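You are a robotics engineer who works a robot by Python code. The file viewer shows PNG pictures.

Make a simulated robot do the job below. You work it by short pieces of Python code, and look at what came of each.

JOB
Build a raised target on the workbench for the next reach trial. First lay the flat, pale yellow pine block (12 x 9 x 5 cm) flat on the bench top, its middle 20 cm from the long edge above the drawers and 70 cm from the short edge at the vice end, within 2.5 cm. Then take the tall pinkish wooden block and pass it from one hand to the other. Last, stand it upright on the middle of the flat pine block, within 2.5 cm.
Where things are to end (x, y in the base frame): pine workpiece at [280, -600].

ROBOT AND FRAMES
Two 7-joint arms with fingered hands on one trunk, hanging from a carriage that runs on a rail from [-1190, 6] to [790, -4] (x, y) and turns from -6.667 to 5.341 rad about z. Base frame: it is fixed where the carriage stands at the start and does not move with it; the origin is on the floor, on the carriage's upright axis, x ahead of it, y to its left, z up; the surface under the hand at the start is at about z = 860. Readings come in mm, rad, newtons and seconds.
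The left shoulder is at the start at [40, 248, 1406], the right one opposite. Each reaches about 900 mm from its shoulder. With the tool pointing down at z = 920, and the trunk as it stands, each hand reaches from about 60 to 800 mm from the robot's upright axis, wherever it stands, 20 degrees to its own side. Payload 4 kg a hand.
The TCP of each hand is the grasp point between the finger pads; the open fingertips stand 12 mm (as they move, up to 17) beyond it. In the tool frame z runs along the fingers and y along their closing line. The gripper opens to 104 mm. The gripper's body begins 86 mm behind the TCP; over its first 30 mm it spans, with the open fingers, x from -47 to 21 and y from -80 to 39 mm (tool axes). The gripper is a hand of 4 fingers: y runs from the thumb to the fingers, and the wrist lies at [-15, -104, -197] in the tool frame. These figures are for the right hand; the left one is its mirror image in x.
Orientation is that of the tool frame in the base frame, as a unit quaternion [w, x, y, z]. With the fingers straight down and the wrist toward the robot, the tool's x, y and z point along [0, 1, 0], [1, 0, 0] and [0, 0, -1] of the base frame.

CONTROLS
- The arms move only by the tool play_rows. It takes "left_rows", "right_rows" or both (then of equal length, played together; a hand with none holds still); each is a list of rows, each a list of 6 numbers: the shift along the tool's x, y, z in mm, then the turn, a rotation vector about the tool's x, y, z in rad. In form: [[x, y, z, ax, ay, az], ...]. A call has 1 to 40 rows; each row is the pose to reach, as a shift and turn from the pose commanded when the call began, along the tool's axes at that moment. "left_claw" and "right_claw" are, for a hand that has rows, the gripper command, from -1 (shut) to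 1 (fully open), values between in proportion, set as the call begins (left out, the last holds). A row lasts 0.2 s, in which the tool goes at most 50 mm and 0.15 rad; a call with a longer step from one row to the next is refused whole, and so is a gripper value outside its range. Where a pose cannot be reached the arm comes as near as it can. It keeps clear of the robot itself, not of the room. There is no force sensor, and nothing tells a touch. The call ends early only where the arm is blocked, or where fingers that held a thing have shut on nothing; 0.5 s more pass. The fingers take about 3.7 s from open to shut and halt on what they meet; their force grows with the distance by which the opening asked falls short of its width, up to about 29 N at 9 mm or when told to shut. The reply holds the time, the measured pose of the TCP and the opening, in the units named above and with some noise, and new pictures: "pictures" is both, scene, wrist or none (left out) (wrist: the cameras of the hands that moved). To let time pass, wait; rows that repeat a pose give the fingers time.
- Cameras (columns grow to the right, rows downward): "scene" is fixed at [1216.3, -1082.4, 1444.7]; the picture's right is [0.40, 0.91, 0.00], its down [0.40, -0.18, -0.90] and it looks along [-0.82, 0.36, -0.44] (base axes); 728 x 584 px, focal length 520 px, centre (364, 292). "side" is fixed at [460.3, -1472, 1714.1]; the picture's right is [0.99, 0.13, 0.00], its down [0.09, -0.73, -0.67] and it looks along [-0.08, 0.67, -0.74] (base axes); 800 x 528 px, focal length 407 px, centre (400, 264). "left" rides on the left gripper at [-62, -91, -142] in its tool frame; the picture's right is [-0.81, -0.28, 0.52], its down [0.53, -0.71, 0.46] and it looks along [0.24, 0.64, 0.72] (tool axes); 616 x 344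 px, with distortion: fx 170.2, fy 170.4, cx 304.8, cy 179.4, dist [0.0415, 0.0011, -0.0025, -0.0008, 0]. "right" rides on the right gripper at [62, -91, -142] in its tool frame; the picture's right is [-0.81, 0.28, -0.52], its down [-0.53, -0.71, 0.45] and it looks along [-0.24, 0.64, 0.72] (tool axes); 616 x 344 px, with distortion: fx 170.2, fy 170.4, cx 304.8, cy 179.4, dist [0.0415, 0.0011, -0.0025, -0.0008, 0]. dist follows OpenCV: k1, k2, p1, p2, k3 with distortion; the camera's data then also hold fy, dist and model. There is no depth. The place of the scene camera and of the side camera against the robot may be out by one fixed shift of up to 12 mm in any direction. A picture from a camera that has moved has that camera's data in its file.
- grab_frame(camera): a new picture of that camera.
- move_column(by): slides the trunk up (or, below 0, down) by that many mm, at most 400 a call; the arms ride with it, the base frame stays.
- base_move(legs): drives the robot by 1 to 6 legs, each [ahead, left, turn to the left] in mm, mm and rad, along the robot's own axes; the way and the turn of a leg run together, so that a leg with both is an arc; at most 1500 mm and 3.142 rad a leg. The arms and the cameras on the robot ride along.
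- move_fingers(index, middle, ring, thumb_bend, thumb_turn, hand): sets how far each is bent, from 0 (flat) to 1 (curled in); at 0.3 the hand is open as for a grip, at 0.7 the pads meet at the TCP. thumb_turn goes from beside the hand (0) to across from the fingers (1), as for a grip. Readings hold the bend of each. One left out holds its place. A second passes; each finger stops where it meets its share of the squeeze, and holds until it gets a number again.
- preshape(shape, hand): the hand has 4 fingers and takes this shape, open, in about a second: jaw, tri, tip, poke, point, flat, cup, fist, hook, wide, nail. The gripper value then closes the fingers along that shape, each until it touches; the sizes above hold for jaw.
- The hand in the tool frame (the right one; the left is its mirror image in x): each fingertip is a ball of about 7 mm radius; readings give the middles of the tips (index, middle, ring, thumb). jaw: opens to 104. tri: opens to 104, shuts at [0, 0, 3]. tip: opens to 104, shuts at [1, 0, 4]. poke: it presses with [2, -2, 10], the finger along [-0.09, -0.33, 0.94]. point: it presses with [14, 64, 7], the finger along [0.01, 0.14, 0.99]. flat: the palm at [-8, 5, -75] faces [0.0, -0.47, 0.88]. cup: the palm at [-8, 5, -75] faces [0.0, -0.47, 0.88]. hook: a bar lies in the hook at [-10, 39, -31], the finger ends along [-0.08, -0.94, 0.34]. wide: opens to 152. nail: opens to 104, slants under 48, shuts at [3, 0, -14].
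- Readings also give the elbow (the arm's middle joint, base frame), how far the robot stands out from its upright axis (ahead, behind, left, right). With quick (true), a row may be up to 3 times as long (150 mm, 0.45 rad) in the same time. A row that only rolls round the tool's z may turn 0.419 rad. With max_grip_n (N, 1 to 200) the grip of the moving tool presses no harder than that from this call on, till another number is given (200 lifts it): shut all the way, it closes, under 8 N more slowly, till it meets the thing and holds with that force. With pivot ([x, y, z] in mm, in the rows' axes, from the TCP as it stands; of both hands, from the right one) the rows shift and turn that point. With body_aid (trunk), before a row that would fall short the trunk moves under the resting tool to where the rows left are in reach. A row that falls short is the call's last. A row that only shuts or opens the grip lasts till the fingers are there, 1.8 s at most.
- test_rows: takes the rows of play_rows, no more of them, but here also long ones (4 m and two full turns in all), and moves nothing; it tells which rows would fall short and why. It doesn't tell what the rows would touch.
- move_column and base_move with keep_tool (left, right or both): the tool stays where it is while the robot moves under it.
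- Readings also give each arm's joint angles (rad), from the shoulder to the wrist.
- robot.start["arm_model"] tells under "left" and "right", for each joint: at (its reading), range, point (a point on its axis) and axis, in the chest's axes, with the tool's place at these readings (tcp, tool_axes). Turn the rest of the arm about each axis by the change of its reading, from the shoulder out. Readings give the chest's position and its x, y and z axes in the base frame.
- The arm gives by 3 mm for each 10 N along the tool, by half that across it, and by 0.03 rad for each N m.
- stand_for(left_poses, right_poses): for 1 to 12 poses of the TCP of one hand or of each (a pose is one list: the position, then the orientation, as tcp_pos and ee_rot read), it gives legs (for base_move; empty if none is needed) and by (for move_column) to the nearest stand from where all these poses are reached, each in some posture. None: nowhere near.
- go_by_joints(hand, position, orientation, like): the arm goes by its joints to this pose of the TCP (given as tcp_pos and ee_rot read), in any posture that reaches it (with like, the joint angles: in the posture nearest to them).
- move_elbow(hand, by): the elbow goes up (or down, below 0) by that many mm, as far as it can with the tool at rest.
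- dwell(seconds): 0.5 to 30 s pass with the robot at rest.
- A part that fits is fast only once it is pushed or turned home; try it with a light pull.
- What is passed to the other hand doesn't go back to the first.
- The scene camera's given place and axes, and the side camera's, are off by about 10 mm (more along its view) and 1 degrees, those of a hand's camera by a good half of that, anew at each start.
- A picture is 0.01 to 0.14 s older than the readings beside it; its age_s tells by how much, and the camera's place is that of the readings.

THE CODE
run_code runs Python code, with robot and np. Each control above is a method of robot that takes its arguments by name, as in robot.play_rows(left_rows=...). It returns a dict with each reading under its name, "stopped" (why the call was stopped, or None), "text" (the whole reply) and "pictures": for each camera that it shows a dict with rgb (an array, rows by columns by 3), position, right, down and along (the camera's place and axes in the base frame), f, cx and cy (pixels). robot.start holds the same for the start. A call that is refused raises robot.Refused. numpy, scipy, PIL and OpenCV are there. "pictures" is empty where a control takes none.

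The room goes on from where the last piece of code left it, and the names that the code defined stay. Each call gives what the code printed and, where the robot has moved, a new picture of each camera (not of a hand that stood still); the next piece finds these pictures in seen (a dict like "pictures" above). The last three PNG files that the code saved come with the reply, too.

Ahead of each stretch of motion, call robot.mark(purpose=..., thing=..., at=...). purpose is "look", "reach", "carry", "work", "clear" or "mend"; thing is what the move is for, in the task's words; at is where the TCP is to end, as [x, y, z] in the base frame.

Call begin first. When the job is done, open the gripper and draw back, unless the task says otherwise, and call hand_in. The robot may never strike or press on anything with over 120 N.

Request:
begin()

```text
The code runs in /workdir/runs/start0.
clock: 0.0
left_tcp_pos: [456.9, -55.1, 1190.8]
left_ee_rot: [0.001, 0.707, 0.707, 0.0]
left_grip_width: 103.5
left_shape: jaw
left_bend: [0.3, 0.3, 0.3, 0.3, 0.97]
left_fingertips: [[-6.2, 57.7, 3.5], [10.6, 58.8, 4.1], [28.1, 60.5, 0.1], [-0.2, -58.6, 1.8]]
left_joint angles: [0.641, -0.052, -0.859, 1.97, -0.044, -2.007, 0.841]
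left_elbow: [247.4, 206.8, 1161.3]
right_tcp_pos: [366.4, -449.4, 1149.3]
right_ee_rot: [0.001, 0.707, 0.707, 0.0]
right_grip_width: 103.9
right_shape: jaw
right_bend: [0.3, 0.3, 0.3, 0.3, 0.97]
right_fingertips: [[6.3, 57.6, 2.7], [-11.6, 59.1, 3.7], [-27.8, 58.9, -0.2], [0.0, -60.3, 2.8]]
right_joint angles: [-0.524, 0.714, 0.74, 2.358, 0.96, -1.422, 0.106]
right_elbow: [-57.3, -477.9, 1193.9]
trunk travel left (down, up): [-528.0, 235.0]
robot x, y, heading: [0.0, 1.7, 0.003]
stands out: [532.0, 132.0, 315.0, 555.0]
chest position: [-0.4, 0.3, 1406.4]
chest axes: [[1.0, 0.0, 0.0], [0.0, 1.0, 0.0], [0.0, 0.0, 1.0]]
at 0 s; pictures: scene, right, left, side
```

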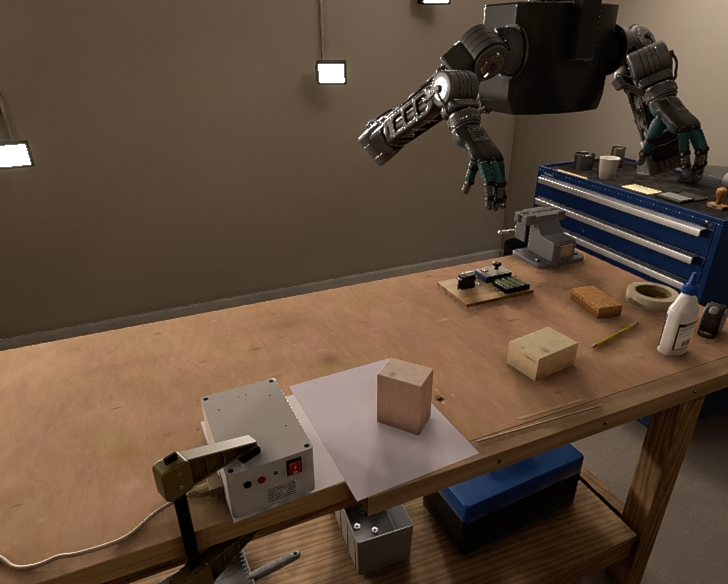

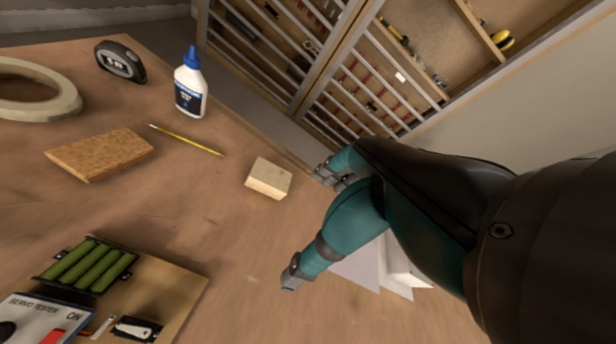

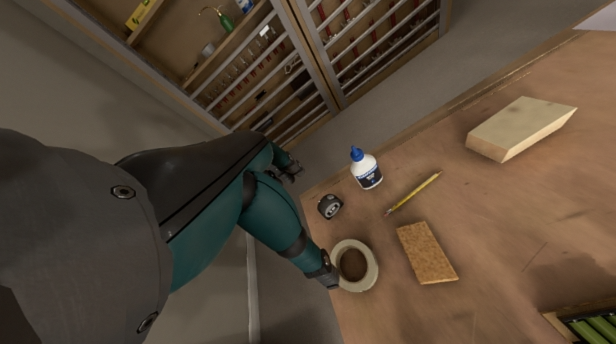

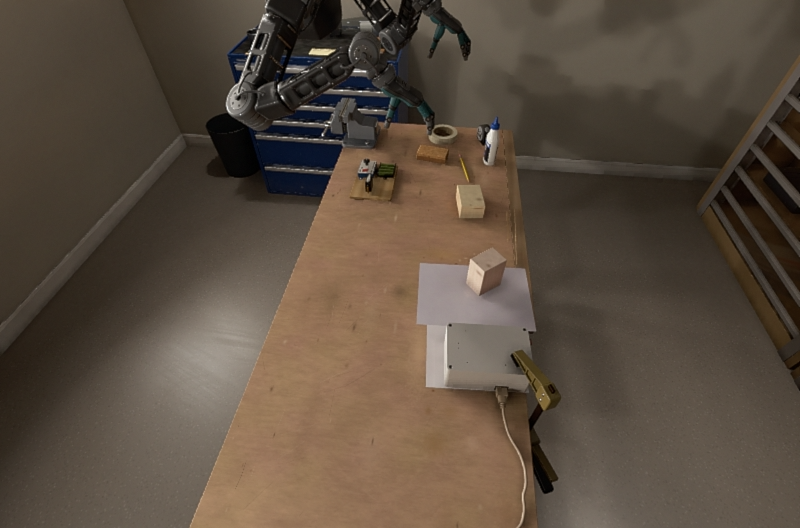

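```python
from PIL import Image
import cv2, json
S=robot.start
print(S.keys())
for k,v in S.items():
    if k not in('pictures','text'): print(k,v)
for c,p in S['pictures'].items():
    print(c,{k:(v if k!='rgb' else v.shape) for k,v in p.items()})
    Image.fromarray(p['rgb']).save(f'start_{c}.png')
def crop(p,box,s,name):
    im=Image.fromarray(p['rgb'] if isinstance(p,dict) else p).crop(box)
    im=im.resize((im.width*s,im.height*s),Image.BICUBIC); im.save(name)
crop(S['pictures']['scene'],(360,300,600,450),5,'a.png')
crop(S['pictures']['side'],(420,160,560,320),6,'b.png')
```

```text
dict_keys(['stopped', 'text', 'clock', 'left_tcp_pos', 'left_ee_rot', 'left_grip_width', 'left_shape', 'left_bend', 'left_fingertips', 'left_joint angles', 'left_elbow', 'right_tcp_pos', 'right_ee_rot', 'right_grip_width', 'right_shape', 'right_bend', 'right_fingertips', 'right_joint angles', 'right_elbow', 'trunk travel left (down, up)', 'robot x, y, heading', 'stands out', 'chest position', 'chest axes', 'pictures', 'arm_model'])
stopped None
clock 0.0
left_tcp_pos [456.9, -55.1, 1190.8]
left_ee_rot [0.001, 0.707, 0.707, 0.0]
left_grip_width 103.5
left_shape jaw
left_bend [0.3, 0.3, 0.3, 0.3, 0.97]
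left_fingertips [[-6.2, 57.7, 3.5], [10.6, 58.8, 4.1], [28.1, 60.5, 0.1], [-0.2, -58.6, 1.8]]
left_joint angles [0.641, -0.052, -0.859, 1.97, -0.044, -2.007, 0.841]
left_elbow [247.4, 206.8, 1161.3]
right_tcp_pos [366.4, -449.4, 1149.3]
right_ee_rot [0.001, 0.707, 0.707, 0.0]
right_grip_width 103.9
right_shape jaw
right_bend [0.3, 0.3, 0.3, 0.3, 0.97]
right_fingertips [[6.3, 57.6, 2.7], [-11.6, 59.1, 3.7], [-27.8, 58.9, -0.2], [0.0, -60.3, 2.8]]
right_joint angles [-0.524, 0.714, 0.74, 2.358, 0.96, -1.422, 0.106]
right_elbow [-57.3, -477.9, 1193.9]
trunk travel left (down, up) [-528.0, 235.0]
robot x, y, heading [0.0, 1.7, 0.003]
stands out [532.0, 132.0, 315.0, 555.0]
chest position [-0.4, 0.3, 1406.4]
chest axes [[1.0, 0.0, 0.0], [0.0, 1.0, 0.0], [0.0, 0.0, 1.0]]
arm_model {'left': {'at': [0.64019, -0.05306, -0.85923, 1.97117, -0.04294, -2.0073, 0.8416], 'range': [[-1.15192, 2.96706], [-0.40143, 2.56563], [-2.56563, 2.56563], [0.03491, 2.51327], [-2.86234, 2.86234], [-2.00713, 2.00713], [-3.00197, 3.00197]], 'point': [[40.0, 176.5, 0.0], [40.0, 248.3, 0.0], [98.1, 243.1, -77.9], [248.9, 207.8, -246.9], [297.4, 121.2, -185.6], [351.9, -40.3, -18.1], [385.0, -40.3, -62.0]], 'axis': [[0.0, -1.0, 0.0], [0.802, 0.0, 0.5973], [-0.5965, 0.053, 0.8009], [-0.6281, -0.6521, -0.4246], [-0.2278, 0.6758, -0.701], [-0.5956, -0.6663, -0.4488], [-0.6018, 0.0, 0.7987]], 'slides': [False, False, False, False, False, False, False], 'tcp': [456.3, -55.3, -215.3], 'tool_axes': [[0.0001, 1.0, 0.0], [1.0, -0.0001, 0.0], [0.0, 0.0, -1.0]]}, 'right': {'at': [-0.52377, 0.71436, 0.74037, 2.35846, 0.95923, -1.42209, 0.10577], 'range': [[-1.15192, 2.96706], [-0.40143, 2.56563], [-2.56563, 2.56563], [0.03491, 2.51327], [-2.86234, 2.86234], [-2.00713, 2.00713], [-3.00197, 3.00197]], 'point': [[40.0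, -176.5, 0.0], [40.0, -248.3, 0.0], [3.2, -312.0, -63.7], [-56.2, -476.5, -211.8], [52.8, -490.1, -172.5], [261.9, -465.0, -59.4], [295.0, -465.0, -103.3]], 'axis': [[0.0, -1.0, 0.0], [-0.8659, 0.0, 0.5002], [-0.3779, -0.6551, -0.6542], [-0.3423, -0.5577, 0.7562], [0.8747, 0.1048, 0.4732], [0.0845, -0.9944, 0.0641], [0.6016, -0.0004, -0.7988]], 'slides': [False, False, False, False, False, False, False], 'tcp': [366.3, -450.1, -256.7], 'tool_axes': [[-0.0002, 1.0, -0.0006], [1.0, 0.0002, -0.0003], [-0.0003, -0.0006, -1.0]]}}
scene {'position': array([ 1216.3, -1082.4,  1444.7]), 'right': array([0.4042, 0.9147, 0.    ]), 'down': array([ 0.398 , -0.1759, -0.9003]), 'along': array([-0.8235,  0.3639, -0.4352]), 'f': 519.9, 'cx': 364.0, 'cy': 292.0, 'age_s': 0.04, 'rgb': (584, 728, 3)}
right {'position': array([ 275.3, -388.8, 1290.4]), 'right': array([ 0.2766, -0.81  ,  0.5169]), 'down': array([-0.712 , -0.5341, -0.4559]), 'along': array([ 0.6453, -0.242 , -0.7246]), 'f': 170.2, 'cx': 304.8, 'cy': 179.4, 'fy': 170.4, 'dist': array([ 0.0415,  0.0011, -0.0025, -0.0008,  0.    ]), 'model': 'radial', 'age_s': 0.032, 'rgb': (344, 616, 3)}
left {'position': array([ 366.4, -118.8, 1332.2]), 'right': array([-0.2754, -0.8098, -0.518 ]), 'down': array([-0.7129,  0.5336, -0.4549]), 'along': array([ 0.6449,  0.244 , -0.7243]), 'f': 170.2, 'cx': 304.8, 'cy': 179.4, 'fy': 170.4, 'dist': array([ 0.0415,  0.0011, -0.0025, -0.0008,  0.    ]), 'model': 'radial', 'age_s': 0.04, 'rgb': (344, 616, 3)}
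side {'position': array([  460.3, -1472. ,  1714.1]), 'right': array([0.9921, 0.1254, 0.    ]), 'down': array([ 0.0926, -0.7328, -0.6741]), 'along': array([-0.0845,  0.6688, -0.7386]), 'f': 407.4, 'cx': 400.0, 'cy': 264.0, 'age_s': 0.056, 'rgb': (528, 800, 3)}
at 0 s; pictures: start_side.png, a.png, b.png
```

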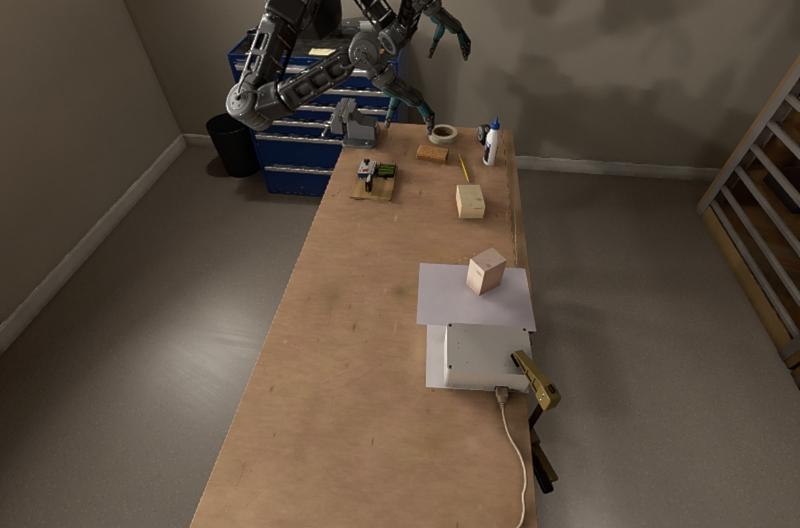

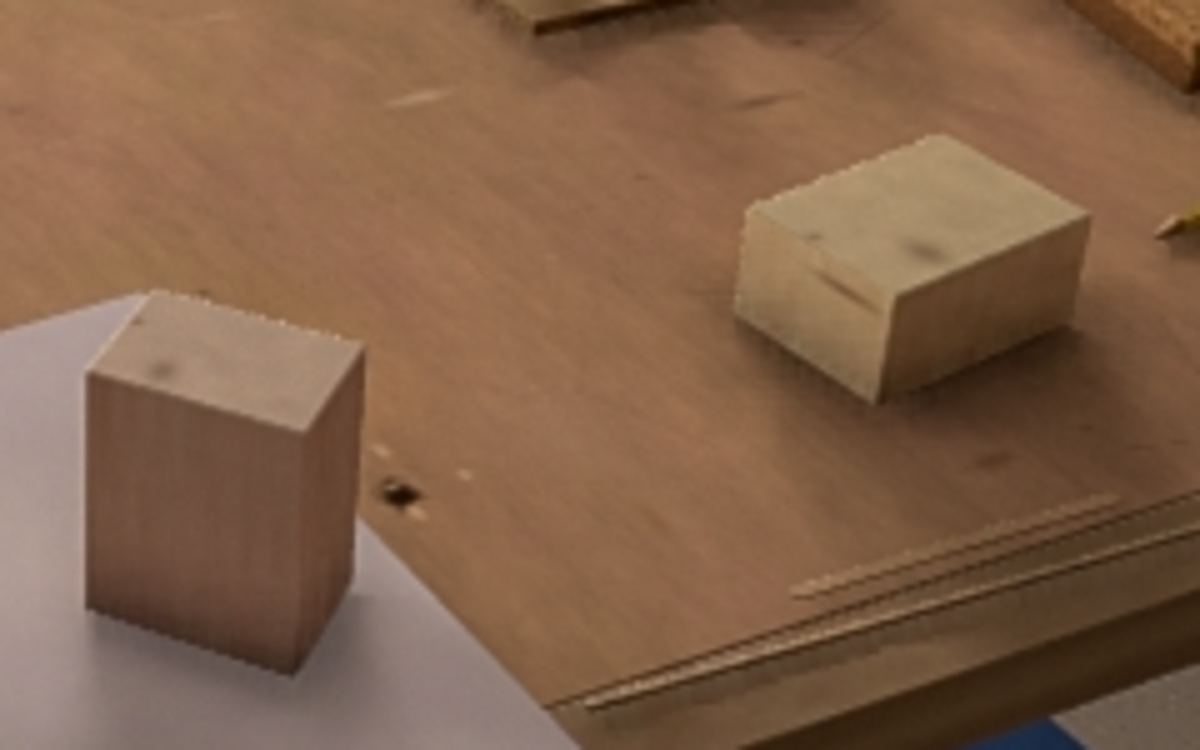

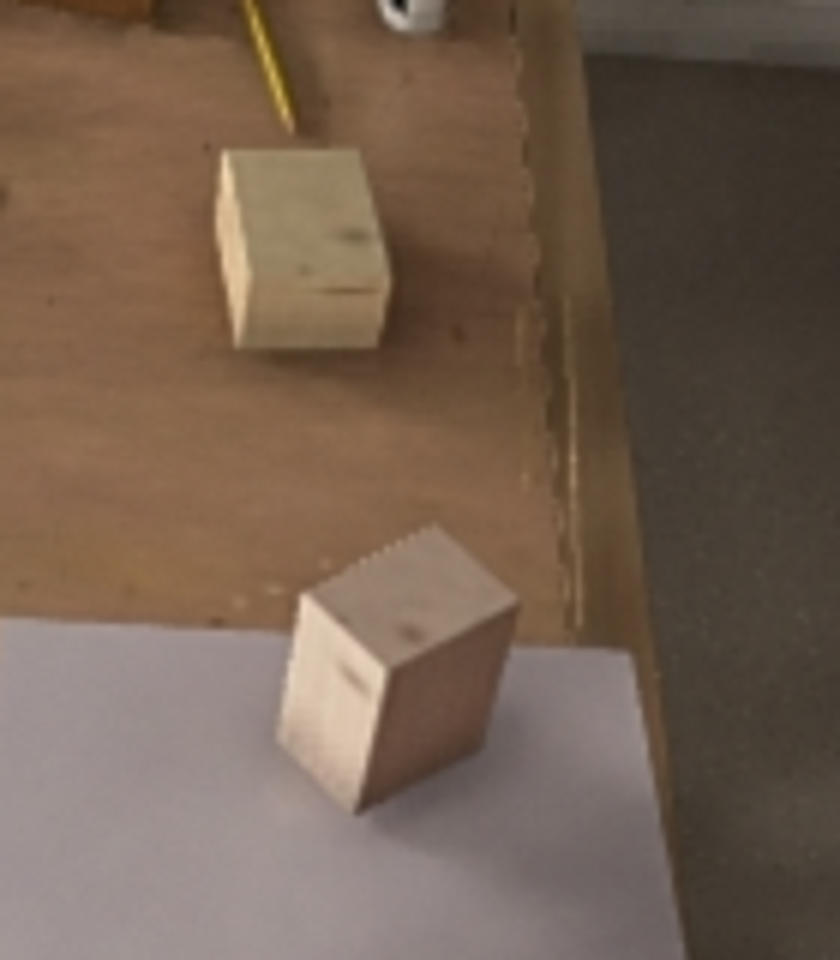

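```python
from scipy.spatial.transform import Rotation as Rot
from scipy.optimize import least_squares
P=S['pictures']
def ray(p,uv):
    u,v=uv
    if 'dist' in p:
        K=np.array([[p['f'],0,p['cx']],[0,p['fy'],p['cy']],[0,0,1]])
        x,y=cv2.undistortPointsIter(np.array([[[u,v]]],float),K,np.array(p['dist']),None,None,(3,100,1e-9))[0,0]
    else: x,y=(u-p['cx'])/p['f'],(v-p['cy'])/p['f']
    d=p['right']*x+p['down']*y+p['along']
    return np.array(p['position']),d/np.linalg.norm(d)
def onz(p,uv,z):
    o,d=ray(p,uv); return o+d*(z-o[2])/d[2]
def proj(p,X):
    X=np.atleast_2d(X)-p['position']
    x=X@p['right']/(X@p['along']); y=X@p['down']/(X@p['along'])
    if 'dist' in p:
        k1,k2,p1,p2,k3=p['dist']; r2=x*x+y*y; f=1+k1*r2+k2*r2*r2
        x,y=x*f+2*p1*x*y+p2*(r2+2*x*x), y*f+p1*(r2+2*y*y)+2*p2*x*y
    return np.c_[x*p['f']+p['cx'],y*p.get('fy',p['f'])+p['cy']]
def tri(*obs):
    A=np.zeros((3,3));b=np.zeros(3);rs=[ray(p,uv) for p,uv in obs]
    for o,d in rs:
        M=np.eye(3)-np.outer(d,d);A+=M;b+=M@o
    X=np.linalg.solve(A,b)
    return X.round(1),[round(float(np.linalg.norm(np.cross(X-o,d))),1) for o,d in rs]
sc=lambda x,y:(360+x/5,300+y/5)
sd=lambda x,y:(420+x/6,160+y/6)
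pine_sc=[sc(748,208),sc(897,297),sc(1091,214),sc(938,133)]
pine_sd=[sd(253,279),sd(391,279),sd(359,150),sd(222,151)]
for a,b in zip(pine_sc,pine_sd): print(tri((P['scene'],a),(P['side'],b)),onz(P['scene'],a,910).round(),onz(P['side'],b,910).round())
pk_sc=[sc(87,371),sc(305,431),sc(364,343),sc(153,290)]
pk_sd=[sd(388,668),sd(520,601),sd(436,524),sd(302,595)]
for a,b in zip(pk_sc,pk_sd): print(tri((P['scene'],a),(P['side'],b)))
for a,b in [(sc(87,607),sd(357,813)),(sc(295,675),sd(483,745)),(sc(735,312),sd(237,348)),(sc(877,403),sd(377,347))]: print(tri((P['scene'],a),(P['side'],b)),onz(P['scene'],a,860).round(),onz(P['side'],b,860).round())
crop(P['left'],(440,70,600,190),7,'a.png')
crop(P['right'],(220,130,320,220),9,'b.png')
```

```text
(array([ 528.1, -468.6,  906.3]), [6.2, 6.2]) [ 526. -463.  910.] [ 528. -483.  910.]
(array([ 599.3, -455.7,  903.6]), [6.6, 6.6]) [ 601. -453.  910.] [ 598. -474.  910.]
(array([ 583.8, -346.1,  903.6]), [7.1, 7.1]) [ 585. -343.  910.] [ 582. -367.  910.]
(array([ 509.1, -356.8,  903.9]), [7.1, 7.1]) [ 510. -353.  910.] [ 508. -377.  910.]
(array([ 584.7, -781.1,  956.6]), [2.3, 2.3])
(array([ 641.1, -733. ,  955.3]), [3.5, 3.5])
(array([ 606.9, -691.4,  955.6]), [3.4, 3.4])
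(array([ 549.2, -740.4,  954.7]), [3.6, 3.6])
(array([ 585.6, -780.8,  860.1]), [2.9, 2.9]) [ 583. -778.  860.] [ 586. -784.  860.]
(array([ 642.8, -732.4,  858.7]), [3.4, 3.4]) [ 641. -729.  860.] [ 643. -738.  860.]
(array([ 525.1, -464.8,  855.1]), [5.9, 5.9]) [ 525. -461.  860.] [ 525. -479.  860.]
(array([ 599. , -455.7,  856.1]), [5.9, 5.9]) [ 598. -451.  860.] [ 598. -469.  860.]
at 0 s; pictures: a.png, b.png
```

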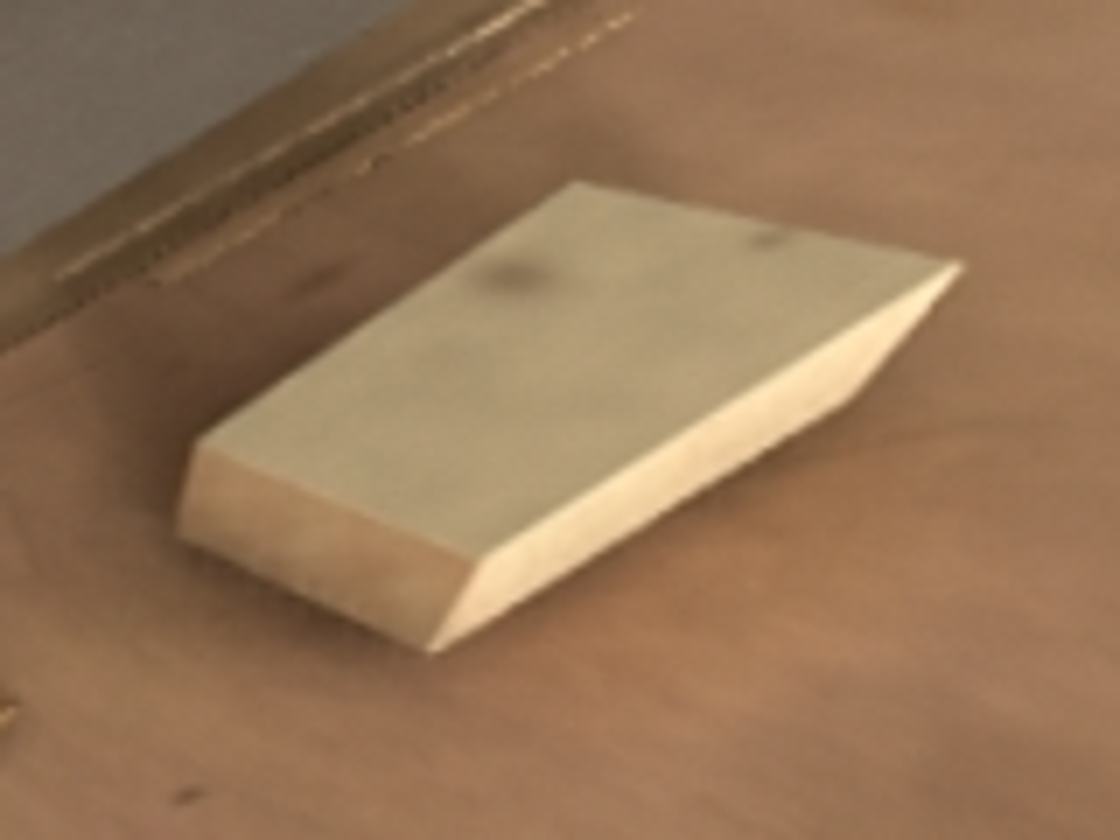

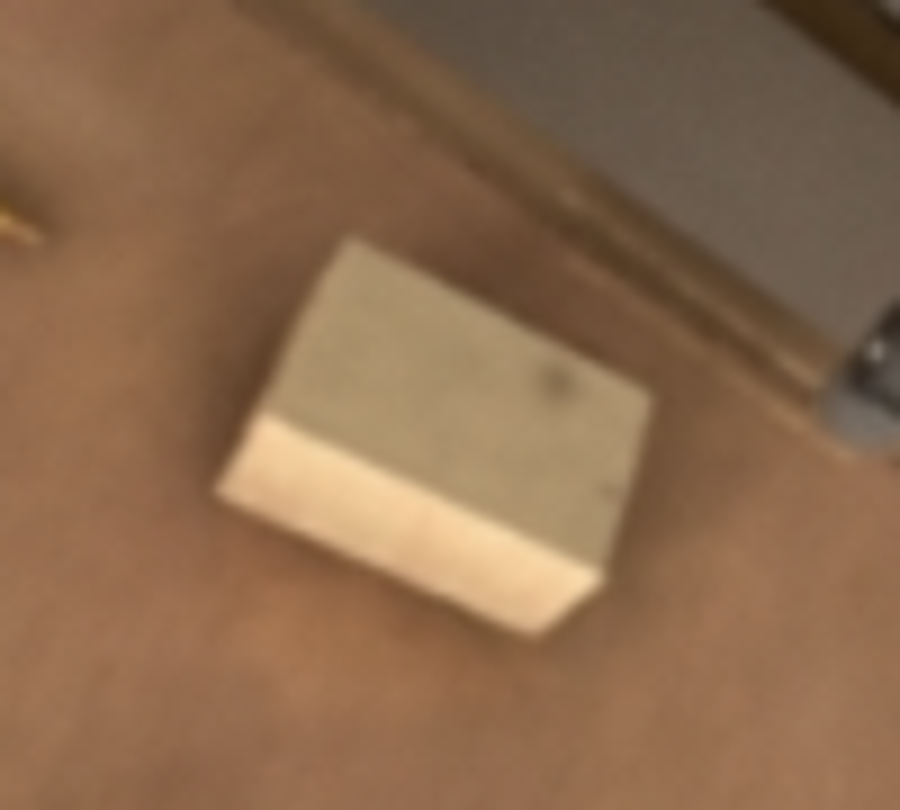

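```python
lf=lambda x,y:(440+x/7,70+y/7)
rt=lambda x,y:(220+x/9,130+y/9)
pine_l=[lf(964,262),lf(577,180),lf(200,440),lf(482,558)]
pine_r=[rt(606,572),rt(653,392),rt(350,235),rt(261,411)]
for a,b in zip(pine_l,pine_r): print(tri((P['left'],a),(P['right'],b)),onz(P['left'],a,908).round(),onz(P['right'],b,908).round())
crop(P['scene'],(420,130,728,370),4,'a.png')
crop(P['side'],(320,10,530,210),5,'b.png')
crop(P['right'],(0,20,320,344),4,'c.png')
def T(r,h):
    q=r[h+'_ee_rot']; return np.array(r[h+'_tcp_pos'],float),Rot.from_quat([q[1],q[2],q[3],q[0]]).as_matrix()
for h in('left','right'):
    p,R=T(S,h); tips=p+np.array(S[h+'_fingertips'])@R.T
    print(h,tips.round(),((proj(P['scene'],tips)-(420,130))*4).round(),((proj(P['side'],tips)-(320,10))*5).round())
```

```text
(array([ 530. , -481.6,  916.8]), [0.7, 0.7]) [ 533. -489.  908.] [ 537. -484.  908.]
(array([ 600. , -471.5,  917.5]), [0.1, 0.1]) [ 605. -479.  908.] [ 608. -474.  908.]
(array([ 587.2, -366.4,  915.9]), [0.1, 0.1]) [ 591. -371.  908.] [ 594. -366.  908.]
(array([ 516.4, -374.5,  916.9]), [0.1, 0.1]) [ 519. -380.  908.] [ 522. -374.  908.]
left [[ 515.  -61. 1187.]
 [ 516.  -45. 1187.]
 [ 517.  -27. 1191.]
 [ 398.  -55. 1189.]] [[1050.  203.]
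 [1075.  201.]
 [1103.  191.]
 [ 869.  153.]] [[754. 237.]
 [756. 228.]
 [759. 211.]
 [576. 222.]]
right [[ 424. -443. 1147.]
 [ 426. -461. 1146.]
 [ 425. -477. 1150.]
 [ 306. -449. 1146.]] [[318. 321.]
 [289. 328.]
 [262. 324.]
 [172. 264.]] [[571. 582.]
 [571. 601.]
 [569. 610.]
 [355. 575.]]
at 0 s; pictures: a.png, b.png, c.png
```

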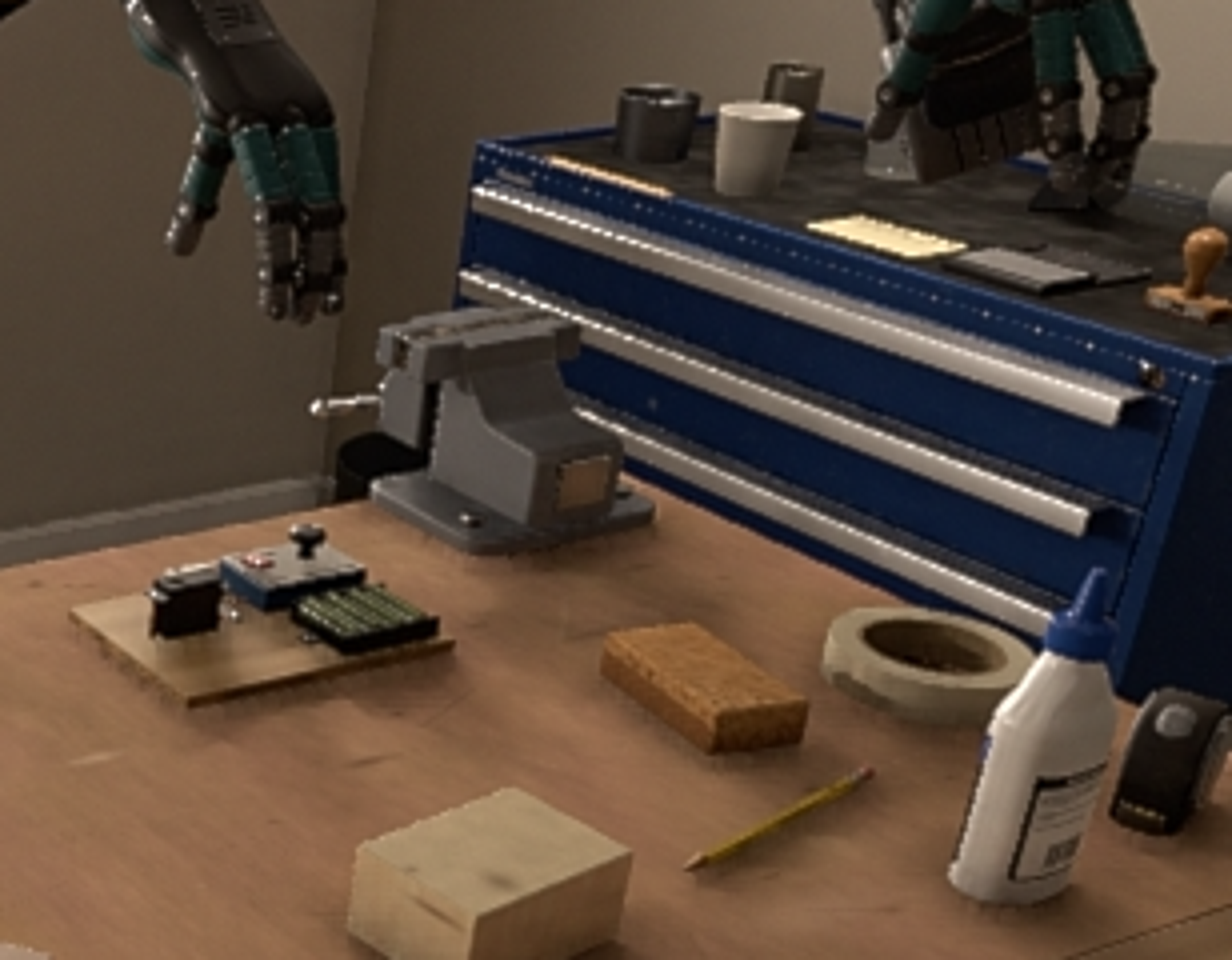

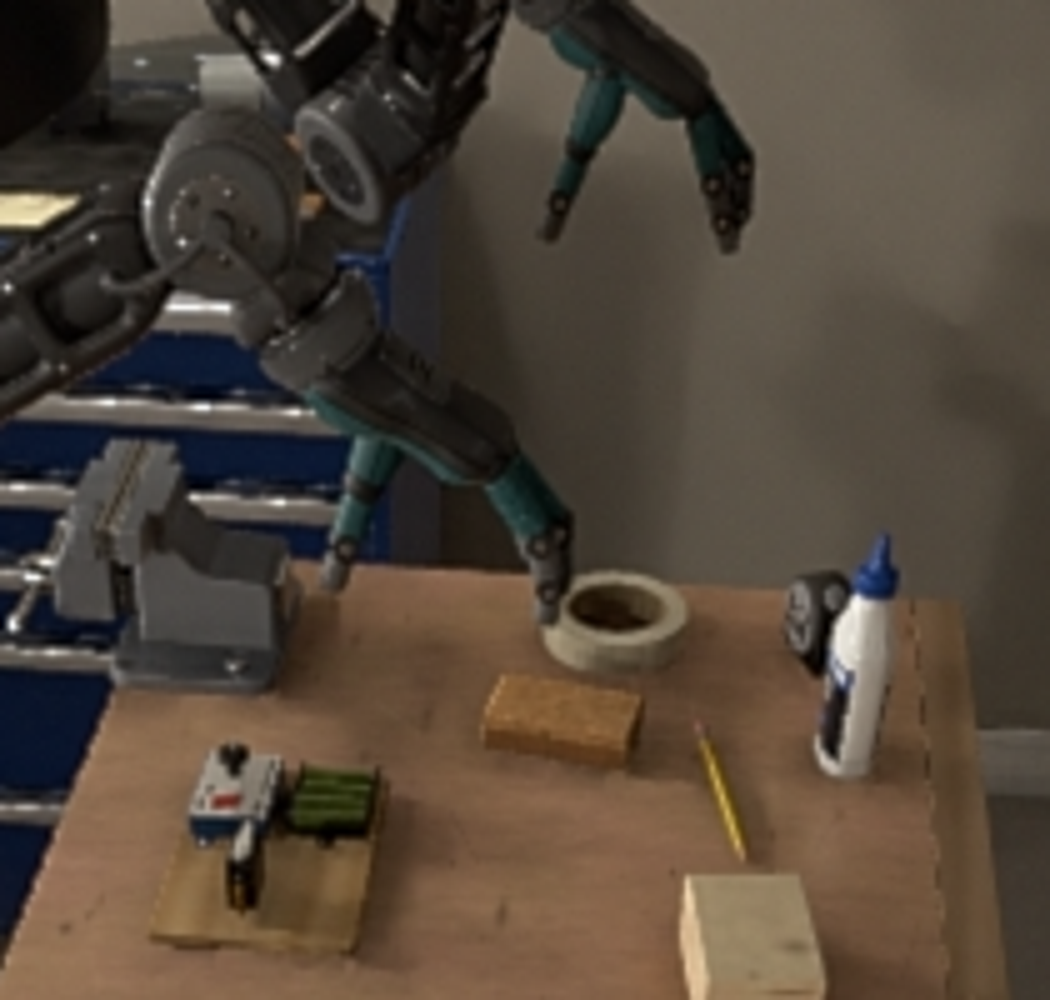

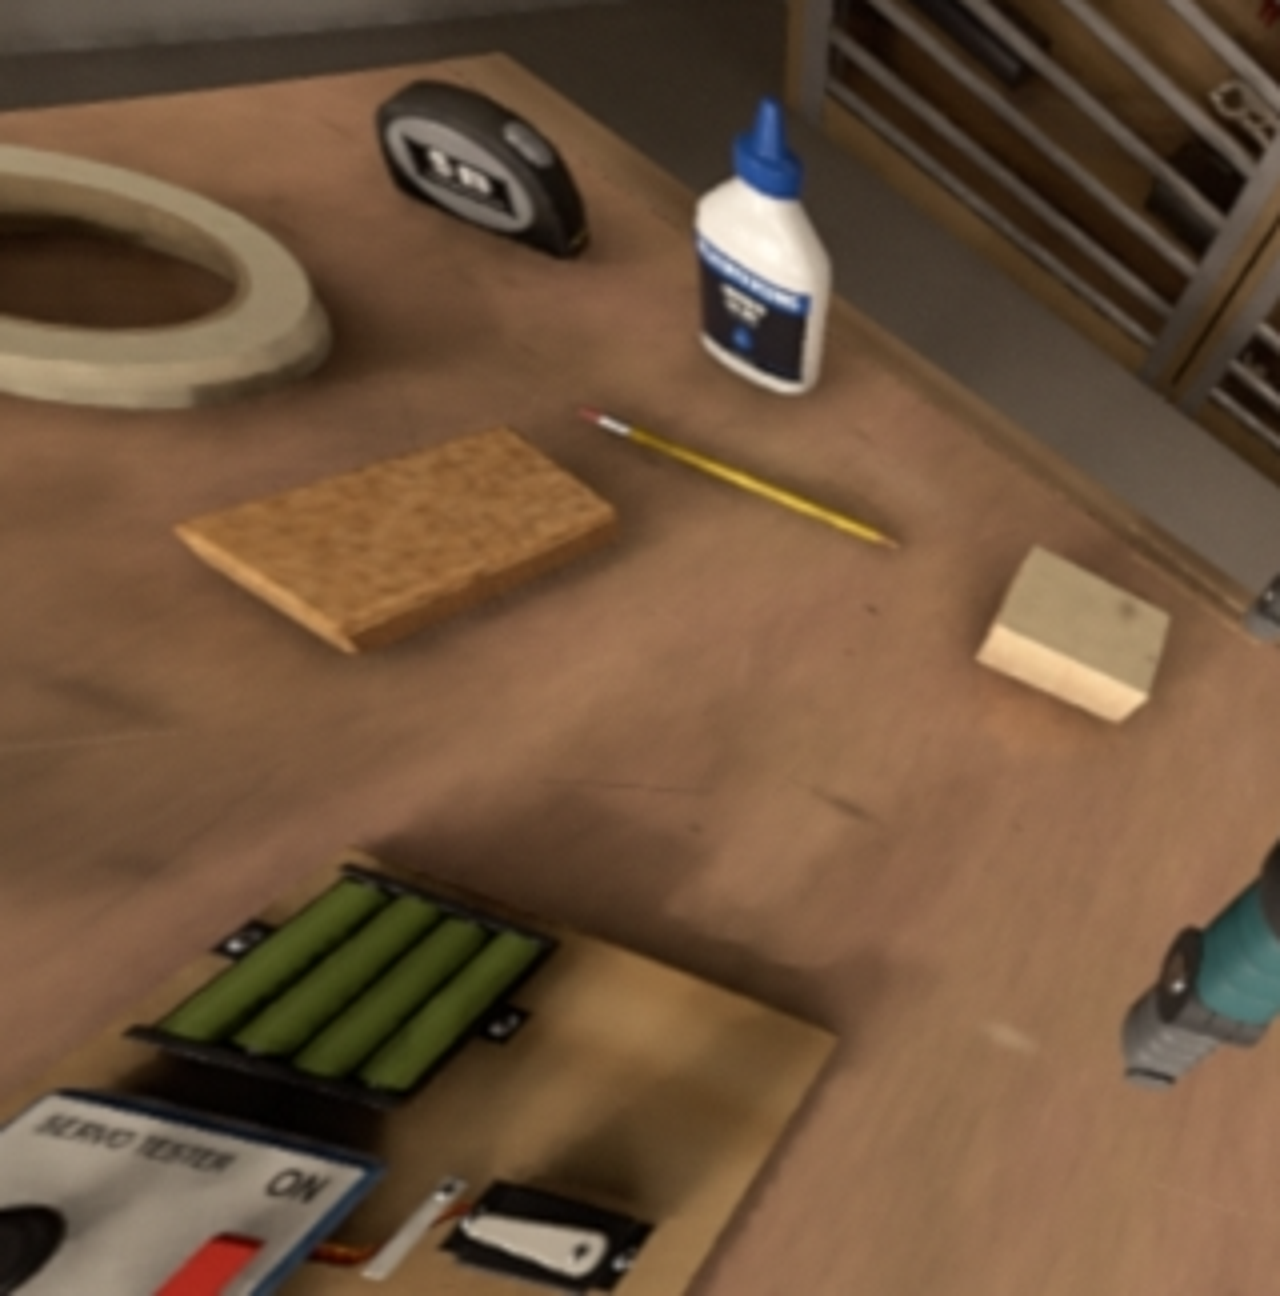

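```python
crop(P['left'],(280,130,616,344),4,'a.png')
crop(P['right'],(260,140,460,320),6,'b.png')
crop(P['scene'],(180,330,500,540),4,'c.png')
```

```text
at 0 s; pictures: a.png, b.png, c.png
```

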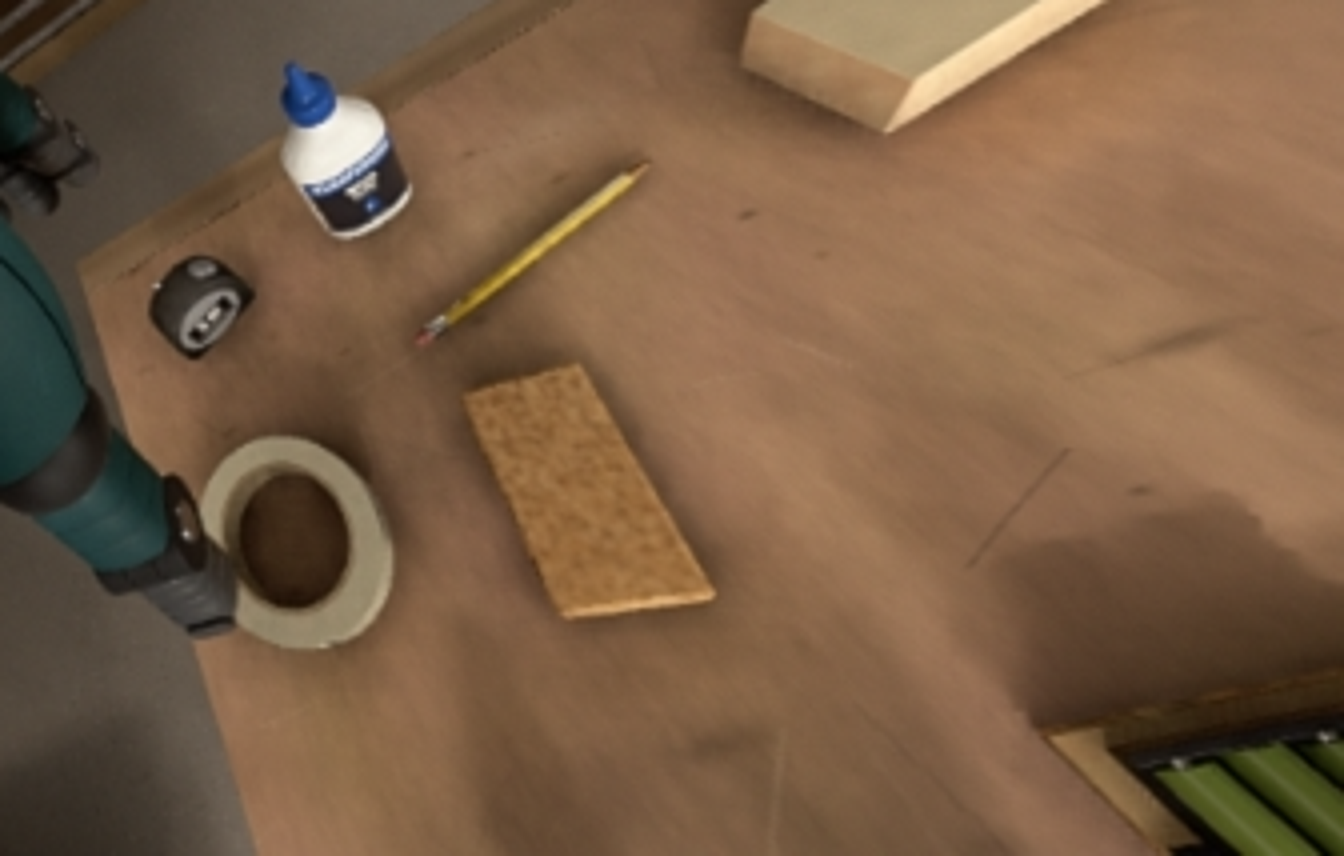

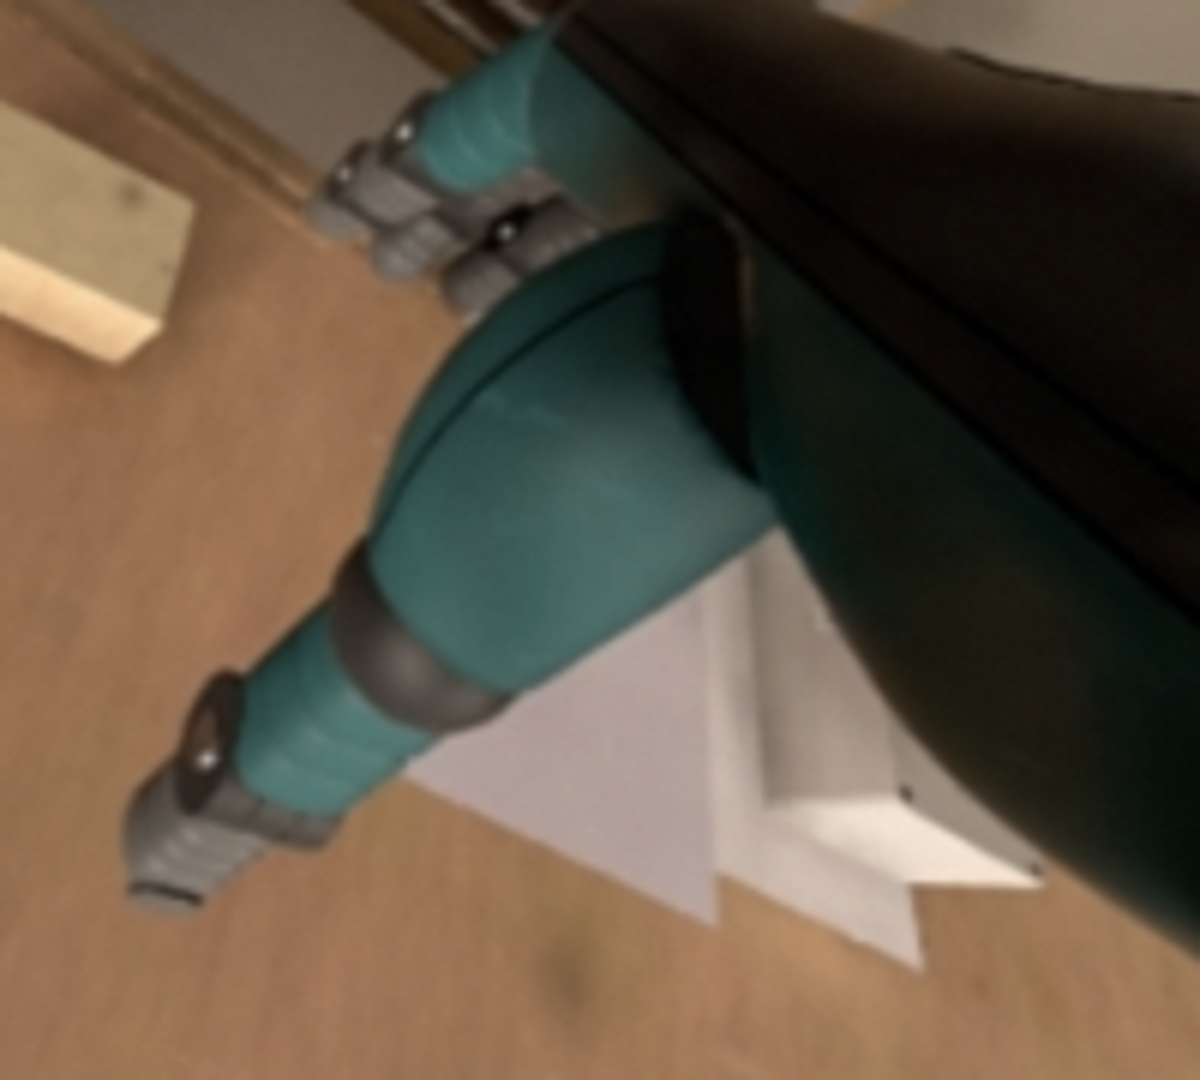

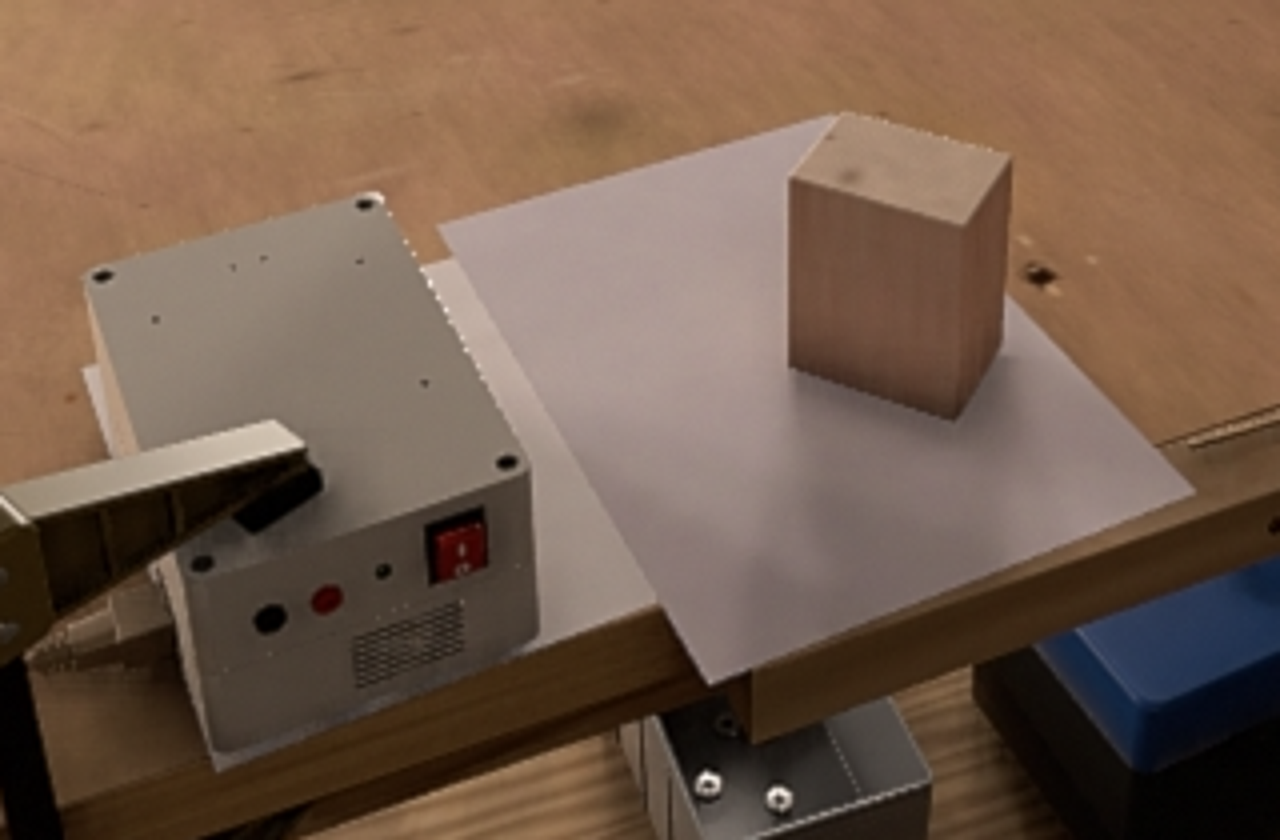

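```python
crop(P['side'],(400,230,580,410),6,'d.png')
```

```text
at 0 s; pictures: d.png
```

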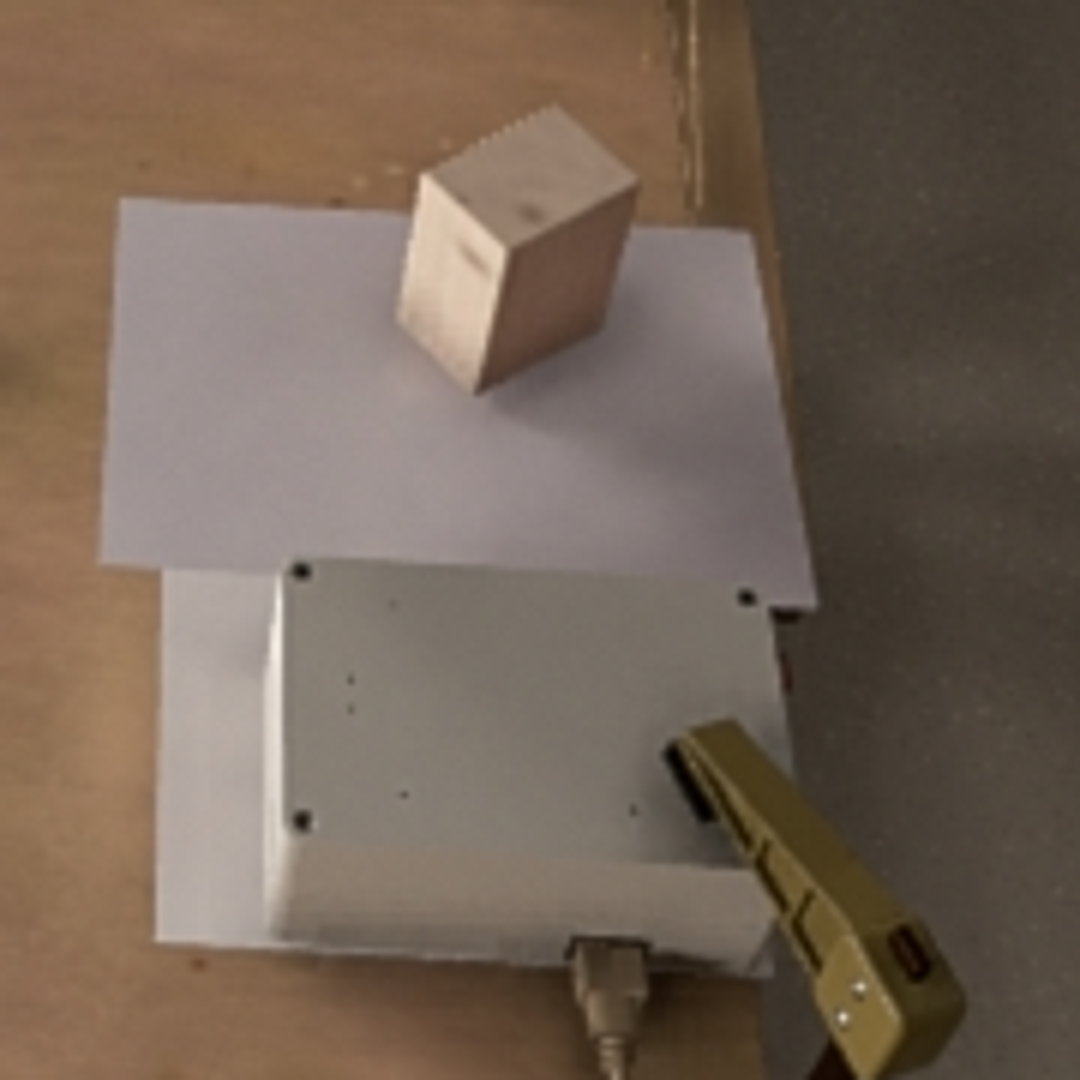

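```python
def mk(x0,y0,s): return lambda x,y:(x0+x/s,y0+y/s)
sc2=mk(420,130,4); sd2=mk(320,10,5); rt2=mk(0,20,4); lf2=mk(280,130,4); rt3=mk(260,140,6); sc3=mk(180,330,4); sd3=mk(400,230,6)
OBS=[] # (name, cam, pic, uv, sigma)
def add(name,pics=P,sig=0.6,**k):
    for c,uv in k.items(): OBS.append((name,c,pics[c],uv,sig))
for i in range(4):
    add(f'pine{i}',scene=pine_sc[i],side=pine_sd[i],left=pine_l[i],right=pine_r[i])
    add(f'pk{i}',scene=pk_sc[i],side=pk_sd[i])
add('pineb0',scene=sc(735,312),side=sd(237,348),left=lf(855,400),right=rt(535,637))
add('pineb1',scene=sc(877,403),side=sd(377,347))
add('pineb2',scene=sc(1072,322),left=lf(177,535))
add('pineb3',left=lf(428,655),right=rt(214,490))
add('pkb0',scene=sc(87,607),side=sd(357,813)); add('pkb1',scene=sc(295,675),side=sd(483,745))
add('cork0',scene=sc2(606,634),side=sd2(483,725),right=rt2(345,632),left=lf2(714,592))
add('cork1',scene=sc2(716,714),side=sd2(633,742),right=rt2(615,508),left=lf2(580,363))
add('cork2',scene=sc2(808,700),side=sd2(643,693),right=rt2(508,427),left=lf2(464,394))
add('cork3',scene=sc2(695,622),side=sd2(502,675),right=rt2(176,527),left=lf2(561,609))
add('pentip',scene=sc2(684,869),side=sd2(745,862),right=rt2(902,546),left=lf2(652,160),sig=1)
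add('penend',scene=sc2(873,771),side=sd2(697,722),right=rt2(580,411),left=lf2(417,344),sig=1)
add('glue',scene=sc2(1099,569),side=sd2(884,536),right=rt2(769,98),left=lf2(292,65),sig=1)
add('corner',side=sd2(962,601),right=rt2(500,52),left=lf2(78,266),sig=1)
add('brd0',scene=sc2(189,698),side=sd2(355,948),right=rt2(838,1040))
add('brd1',scene=sc2(455,640),right=rt2(352,848),left=lf2(1047,737),sig=1)
add('brd2',scene=sc2(69,609),side=sd2(151,934))
add('pap0',scene=sc3(438,226),side=sd3(100,563),right=rt3(718,926))
add('pap1',scene=sc3(1196,492),side=sd3(751,232)); add('pap2',scene=sc3(710,686),side=sd3(818,608))
add('pap3',scene=sc3(81,368),side=sd3(156,941),right=rt3(923,972))
add('scr0',scene=sc3(365,204),side=sd3(301,571),right=rt3(906,794))
add('scr1',scene=sc3(102,275),side=sd3(301,820),right=rt3(1036,870))
add('scr2',scene=sc3(507,462),side=sd3(747,597))
add('spot',right=rt2(871,609),left=lf2(747,215)); add('spot2',right=rt2(696,828),left=lf2(1140,490))
KNOWN={}
def tips(r,h):
    p,R=T(r,h); return p+np.array(r[h+'_fingertips'])@R.T
tl,tr=tips(S,'left'),tips(S,'right')
KNOWN.update(rth=tr[3],rix=tr[0],rmd=tr[1],rrg=tr[2],lth=tl[3],lix=tl[0])
add('rth',scene=sc2(181,241),side=sd2(333,578),sig=1); add('rrg',scene=sc2(275,306),side=sd2(548,612),sig=1)
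add('rix',scene=sc2(331,302),sig=1); add('rmd',scene=sc2(303,311),sig=1)
add('lth',scene=sc2(879,129),side=sd2(549,231),sig=1); add('lix',side=sd2(730,243),sig=1)
add('rix',right=rt3(335,212),sig=2);add('rmd',right=rt3(400,252),sig=2);add('rth',right=rt3(170,865),sig=3); add('lth',left=lf2(205,607),sig=3)
TABLE={'pineb0':0,'pineb1':0,'pineb2':0,'pineb3':0,'pkb0':0.5,'pkb1':0.5,'corner':0,'pap0':0.5,'pap1':0.5,'pap2':0.5,'pap3':0.3,'spot':0,'spot2':0}
CAMS=['scene','side','left','right']
def corr(p,d):
    A=np.c_[p['right'],p['down'],p['along']]; B=A@Rot.from_rotvec(d[3:]).as_matrix()
    q=dict(p); q['position']=p['position']+A@d[:3]; q['right'],q['down'],q['along']=B.T; return q
def BA(verbose=True):
    global CAL,PTS,Z0
    names=sorted({o[0] for o in OBS}); X0=[]
    for n in names:
        ob=[(o[2],o[3]) for o in OBS if o[0]==n]
        X0.append(KNOWN[n] if n in KNOWN else (tri(*ob)[0] if len(ob)>1 else onz(*ob[0],860)))
    idx={n:i for i,n in enumerate(names)}
    def f(x):
        D=dict(zip(CAMS,x[:24].reshape(4,6))); z0=x[24]; X=x[25:].reshape(-1,3); r=[]
        for n,c,p,uv,s in OBS: r+=list((proj(corr(p,D[c]),X[idx[n]])[0]-uv)/s)
        for c in CAMS:
            r+=list(D[c]/(np.array([9,9,14,.014,.014,.014]) if c in('scene','side') else np.array([4,4,6,.008,.008,.008])))
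        for n in KNOWN:
            if n in idx: r+=list((X[idx[n]]-KNOWN[n])/1.5)
        for n,h in TABLE.items():
            if n in idx: r.append((X[idx[n]][2]-z0-h)/0.7)
        r.append((z0-860)/4)
        return np.array(r)
    s=least_squares(f,np.r_[np.zeros(24),860,np.ravel(X0)],loss='soft_l1',x_scale='jac')
    CAL=dict(zip(CAMS,s.x[:24].reshape(4,6))); Z0=s.x[24]; PTS=dict(zip(names,s.x[25:].reshape(-1,3)))
    if verbose:
        print('cost',s.cost,'z0',Z0)
        for c in CAMS: print(c,CAL[c][:3].round(1),np.degrees(CAL[c][3:]).round(2))
        res=s.fun[:2*len(OBS)].reshape(-1,2)
        print([(o[0],o[1],r.round(1)) for o,r in zip(OBS,res) if np.linalg.norm(r)>2])
BA()
for n,v in PTS.items(): print(n,v.round(1))
```

```text
cost 22.47581380255962 z0 861.6843931787431
scene [-0.1  0.2  2.7] [-0.42 -0.3   0.34]
side [-2.1  4.9 -4.1] [0.3  0.53 0.53]
left [-3.4 -3.4  1.2] [-0.22 -0.5   0.01]
right [-4.2 -6.5  0.8] [-0.23  0.46 -0.15]
[('cork1', 'side', array([-2.2, -0.6]))]
brd0 [ 307.6 -421.   869.1]
brd1 [ 310.1 -223.6  868.1]
brd2 [ 173.3 -422.1  870.2]
cork0 [ 374.1 -165.5  886.3]
cork1 [ 478.1 -184.2  888.4]
cork2 [ 488.5 -126.6  890. ]
cork3 [ 384.4 -105.5  889.2]
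corner [741.   91.  861.6]
glue [ 639.3 -146.4 1036.6]
lix [ 515.   -61.3 1187.6]
lth [ 396.8  -55.9 1188.3]
pap0 [ 435.9 -895.5  862. ]
pap1 [ 723.1 -676.   862.2]
pap2 [ 731.7 -884.4  862. ]
pap3 [  470.1 -1060.9   861.9]
penend [ 532.9 -120.1  865. ]
pentip [ 567.4 -292.   865.6]
pine0 [ 538.8 -481.2  910.7]
pine1 [ 610.6 -471.3  910.7]
pine2 [ 596.1 -364.1  910.6]
pine3 [ 524.  -373.   910.8]
pineb0 [ 536.9 -480.5  861.8]
pineb1 [ 609.2 -470.   861.8]
pineb2 [ 596.4 -363.8  861.5]
pineb3 [ 523.9 -372.7  861.7]
pk0 [ 592.5 -788.9  959. ]
pk1 [ 649.2 -741.7  958.9]
pk2 [ 615.6 -700.8  959. ]
pk3 [ 557.5 -748.3  957.4]
pkb0 [ 592.5 -788.4  862.4]
pkb1 [ 650.2 -741.3  862.4]
rix [ 424.1 -443.2 1146.5]
rmd [ 425.9 -461.  1145.3]
rrg [ 425.5 -477.  1149.5]
rth [ 305.5 -449.7 1147.1]
scr0 [ 513.6 -943.4  939.4]
scr1 [  516.7 -1048.3   939.2]
scr2 [ 680.1 -937.   939.9]
spot [ 516.9 -302.7  861.6]
spot2 [ 364.5 -310.5  861.7]
at 0 s; pictures: none, as the robot has not moved
```

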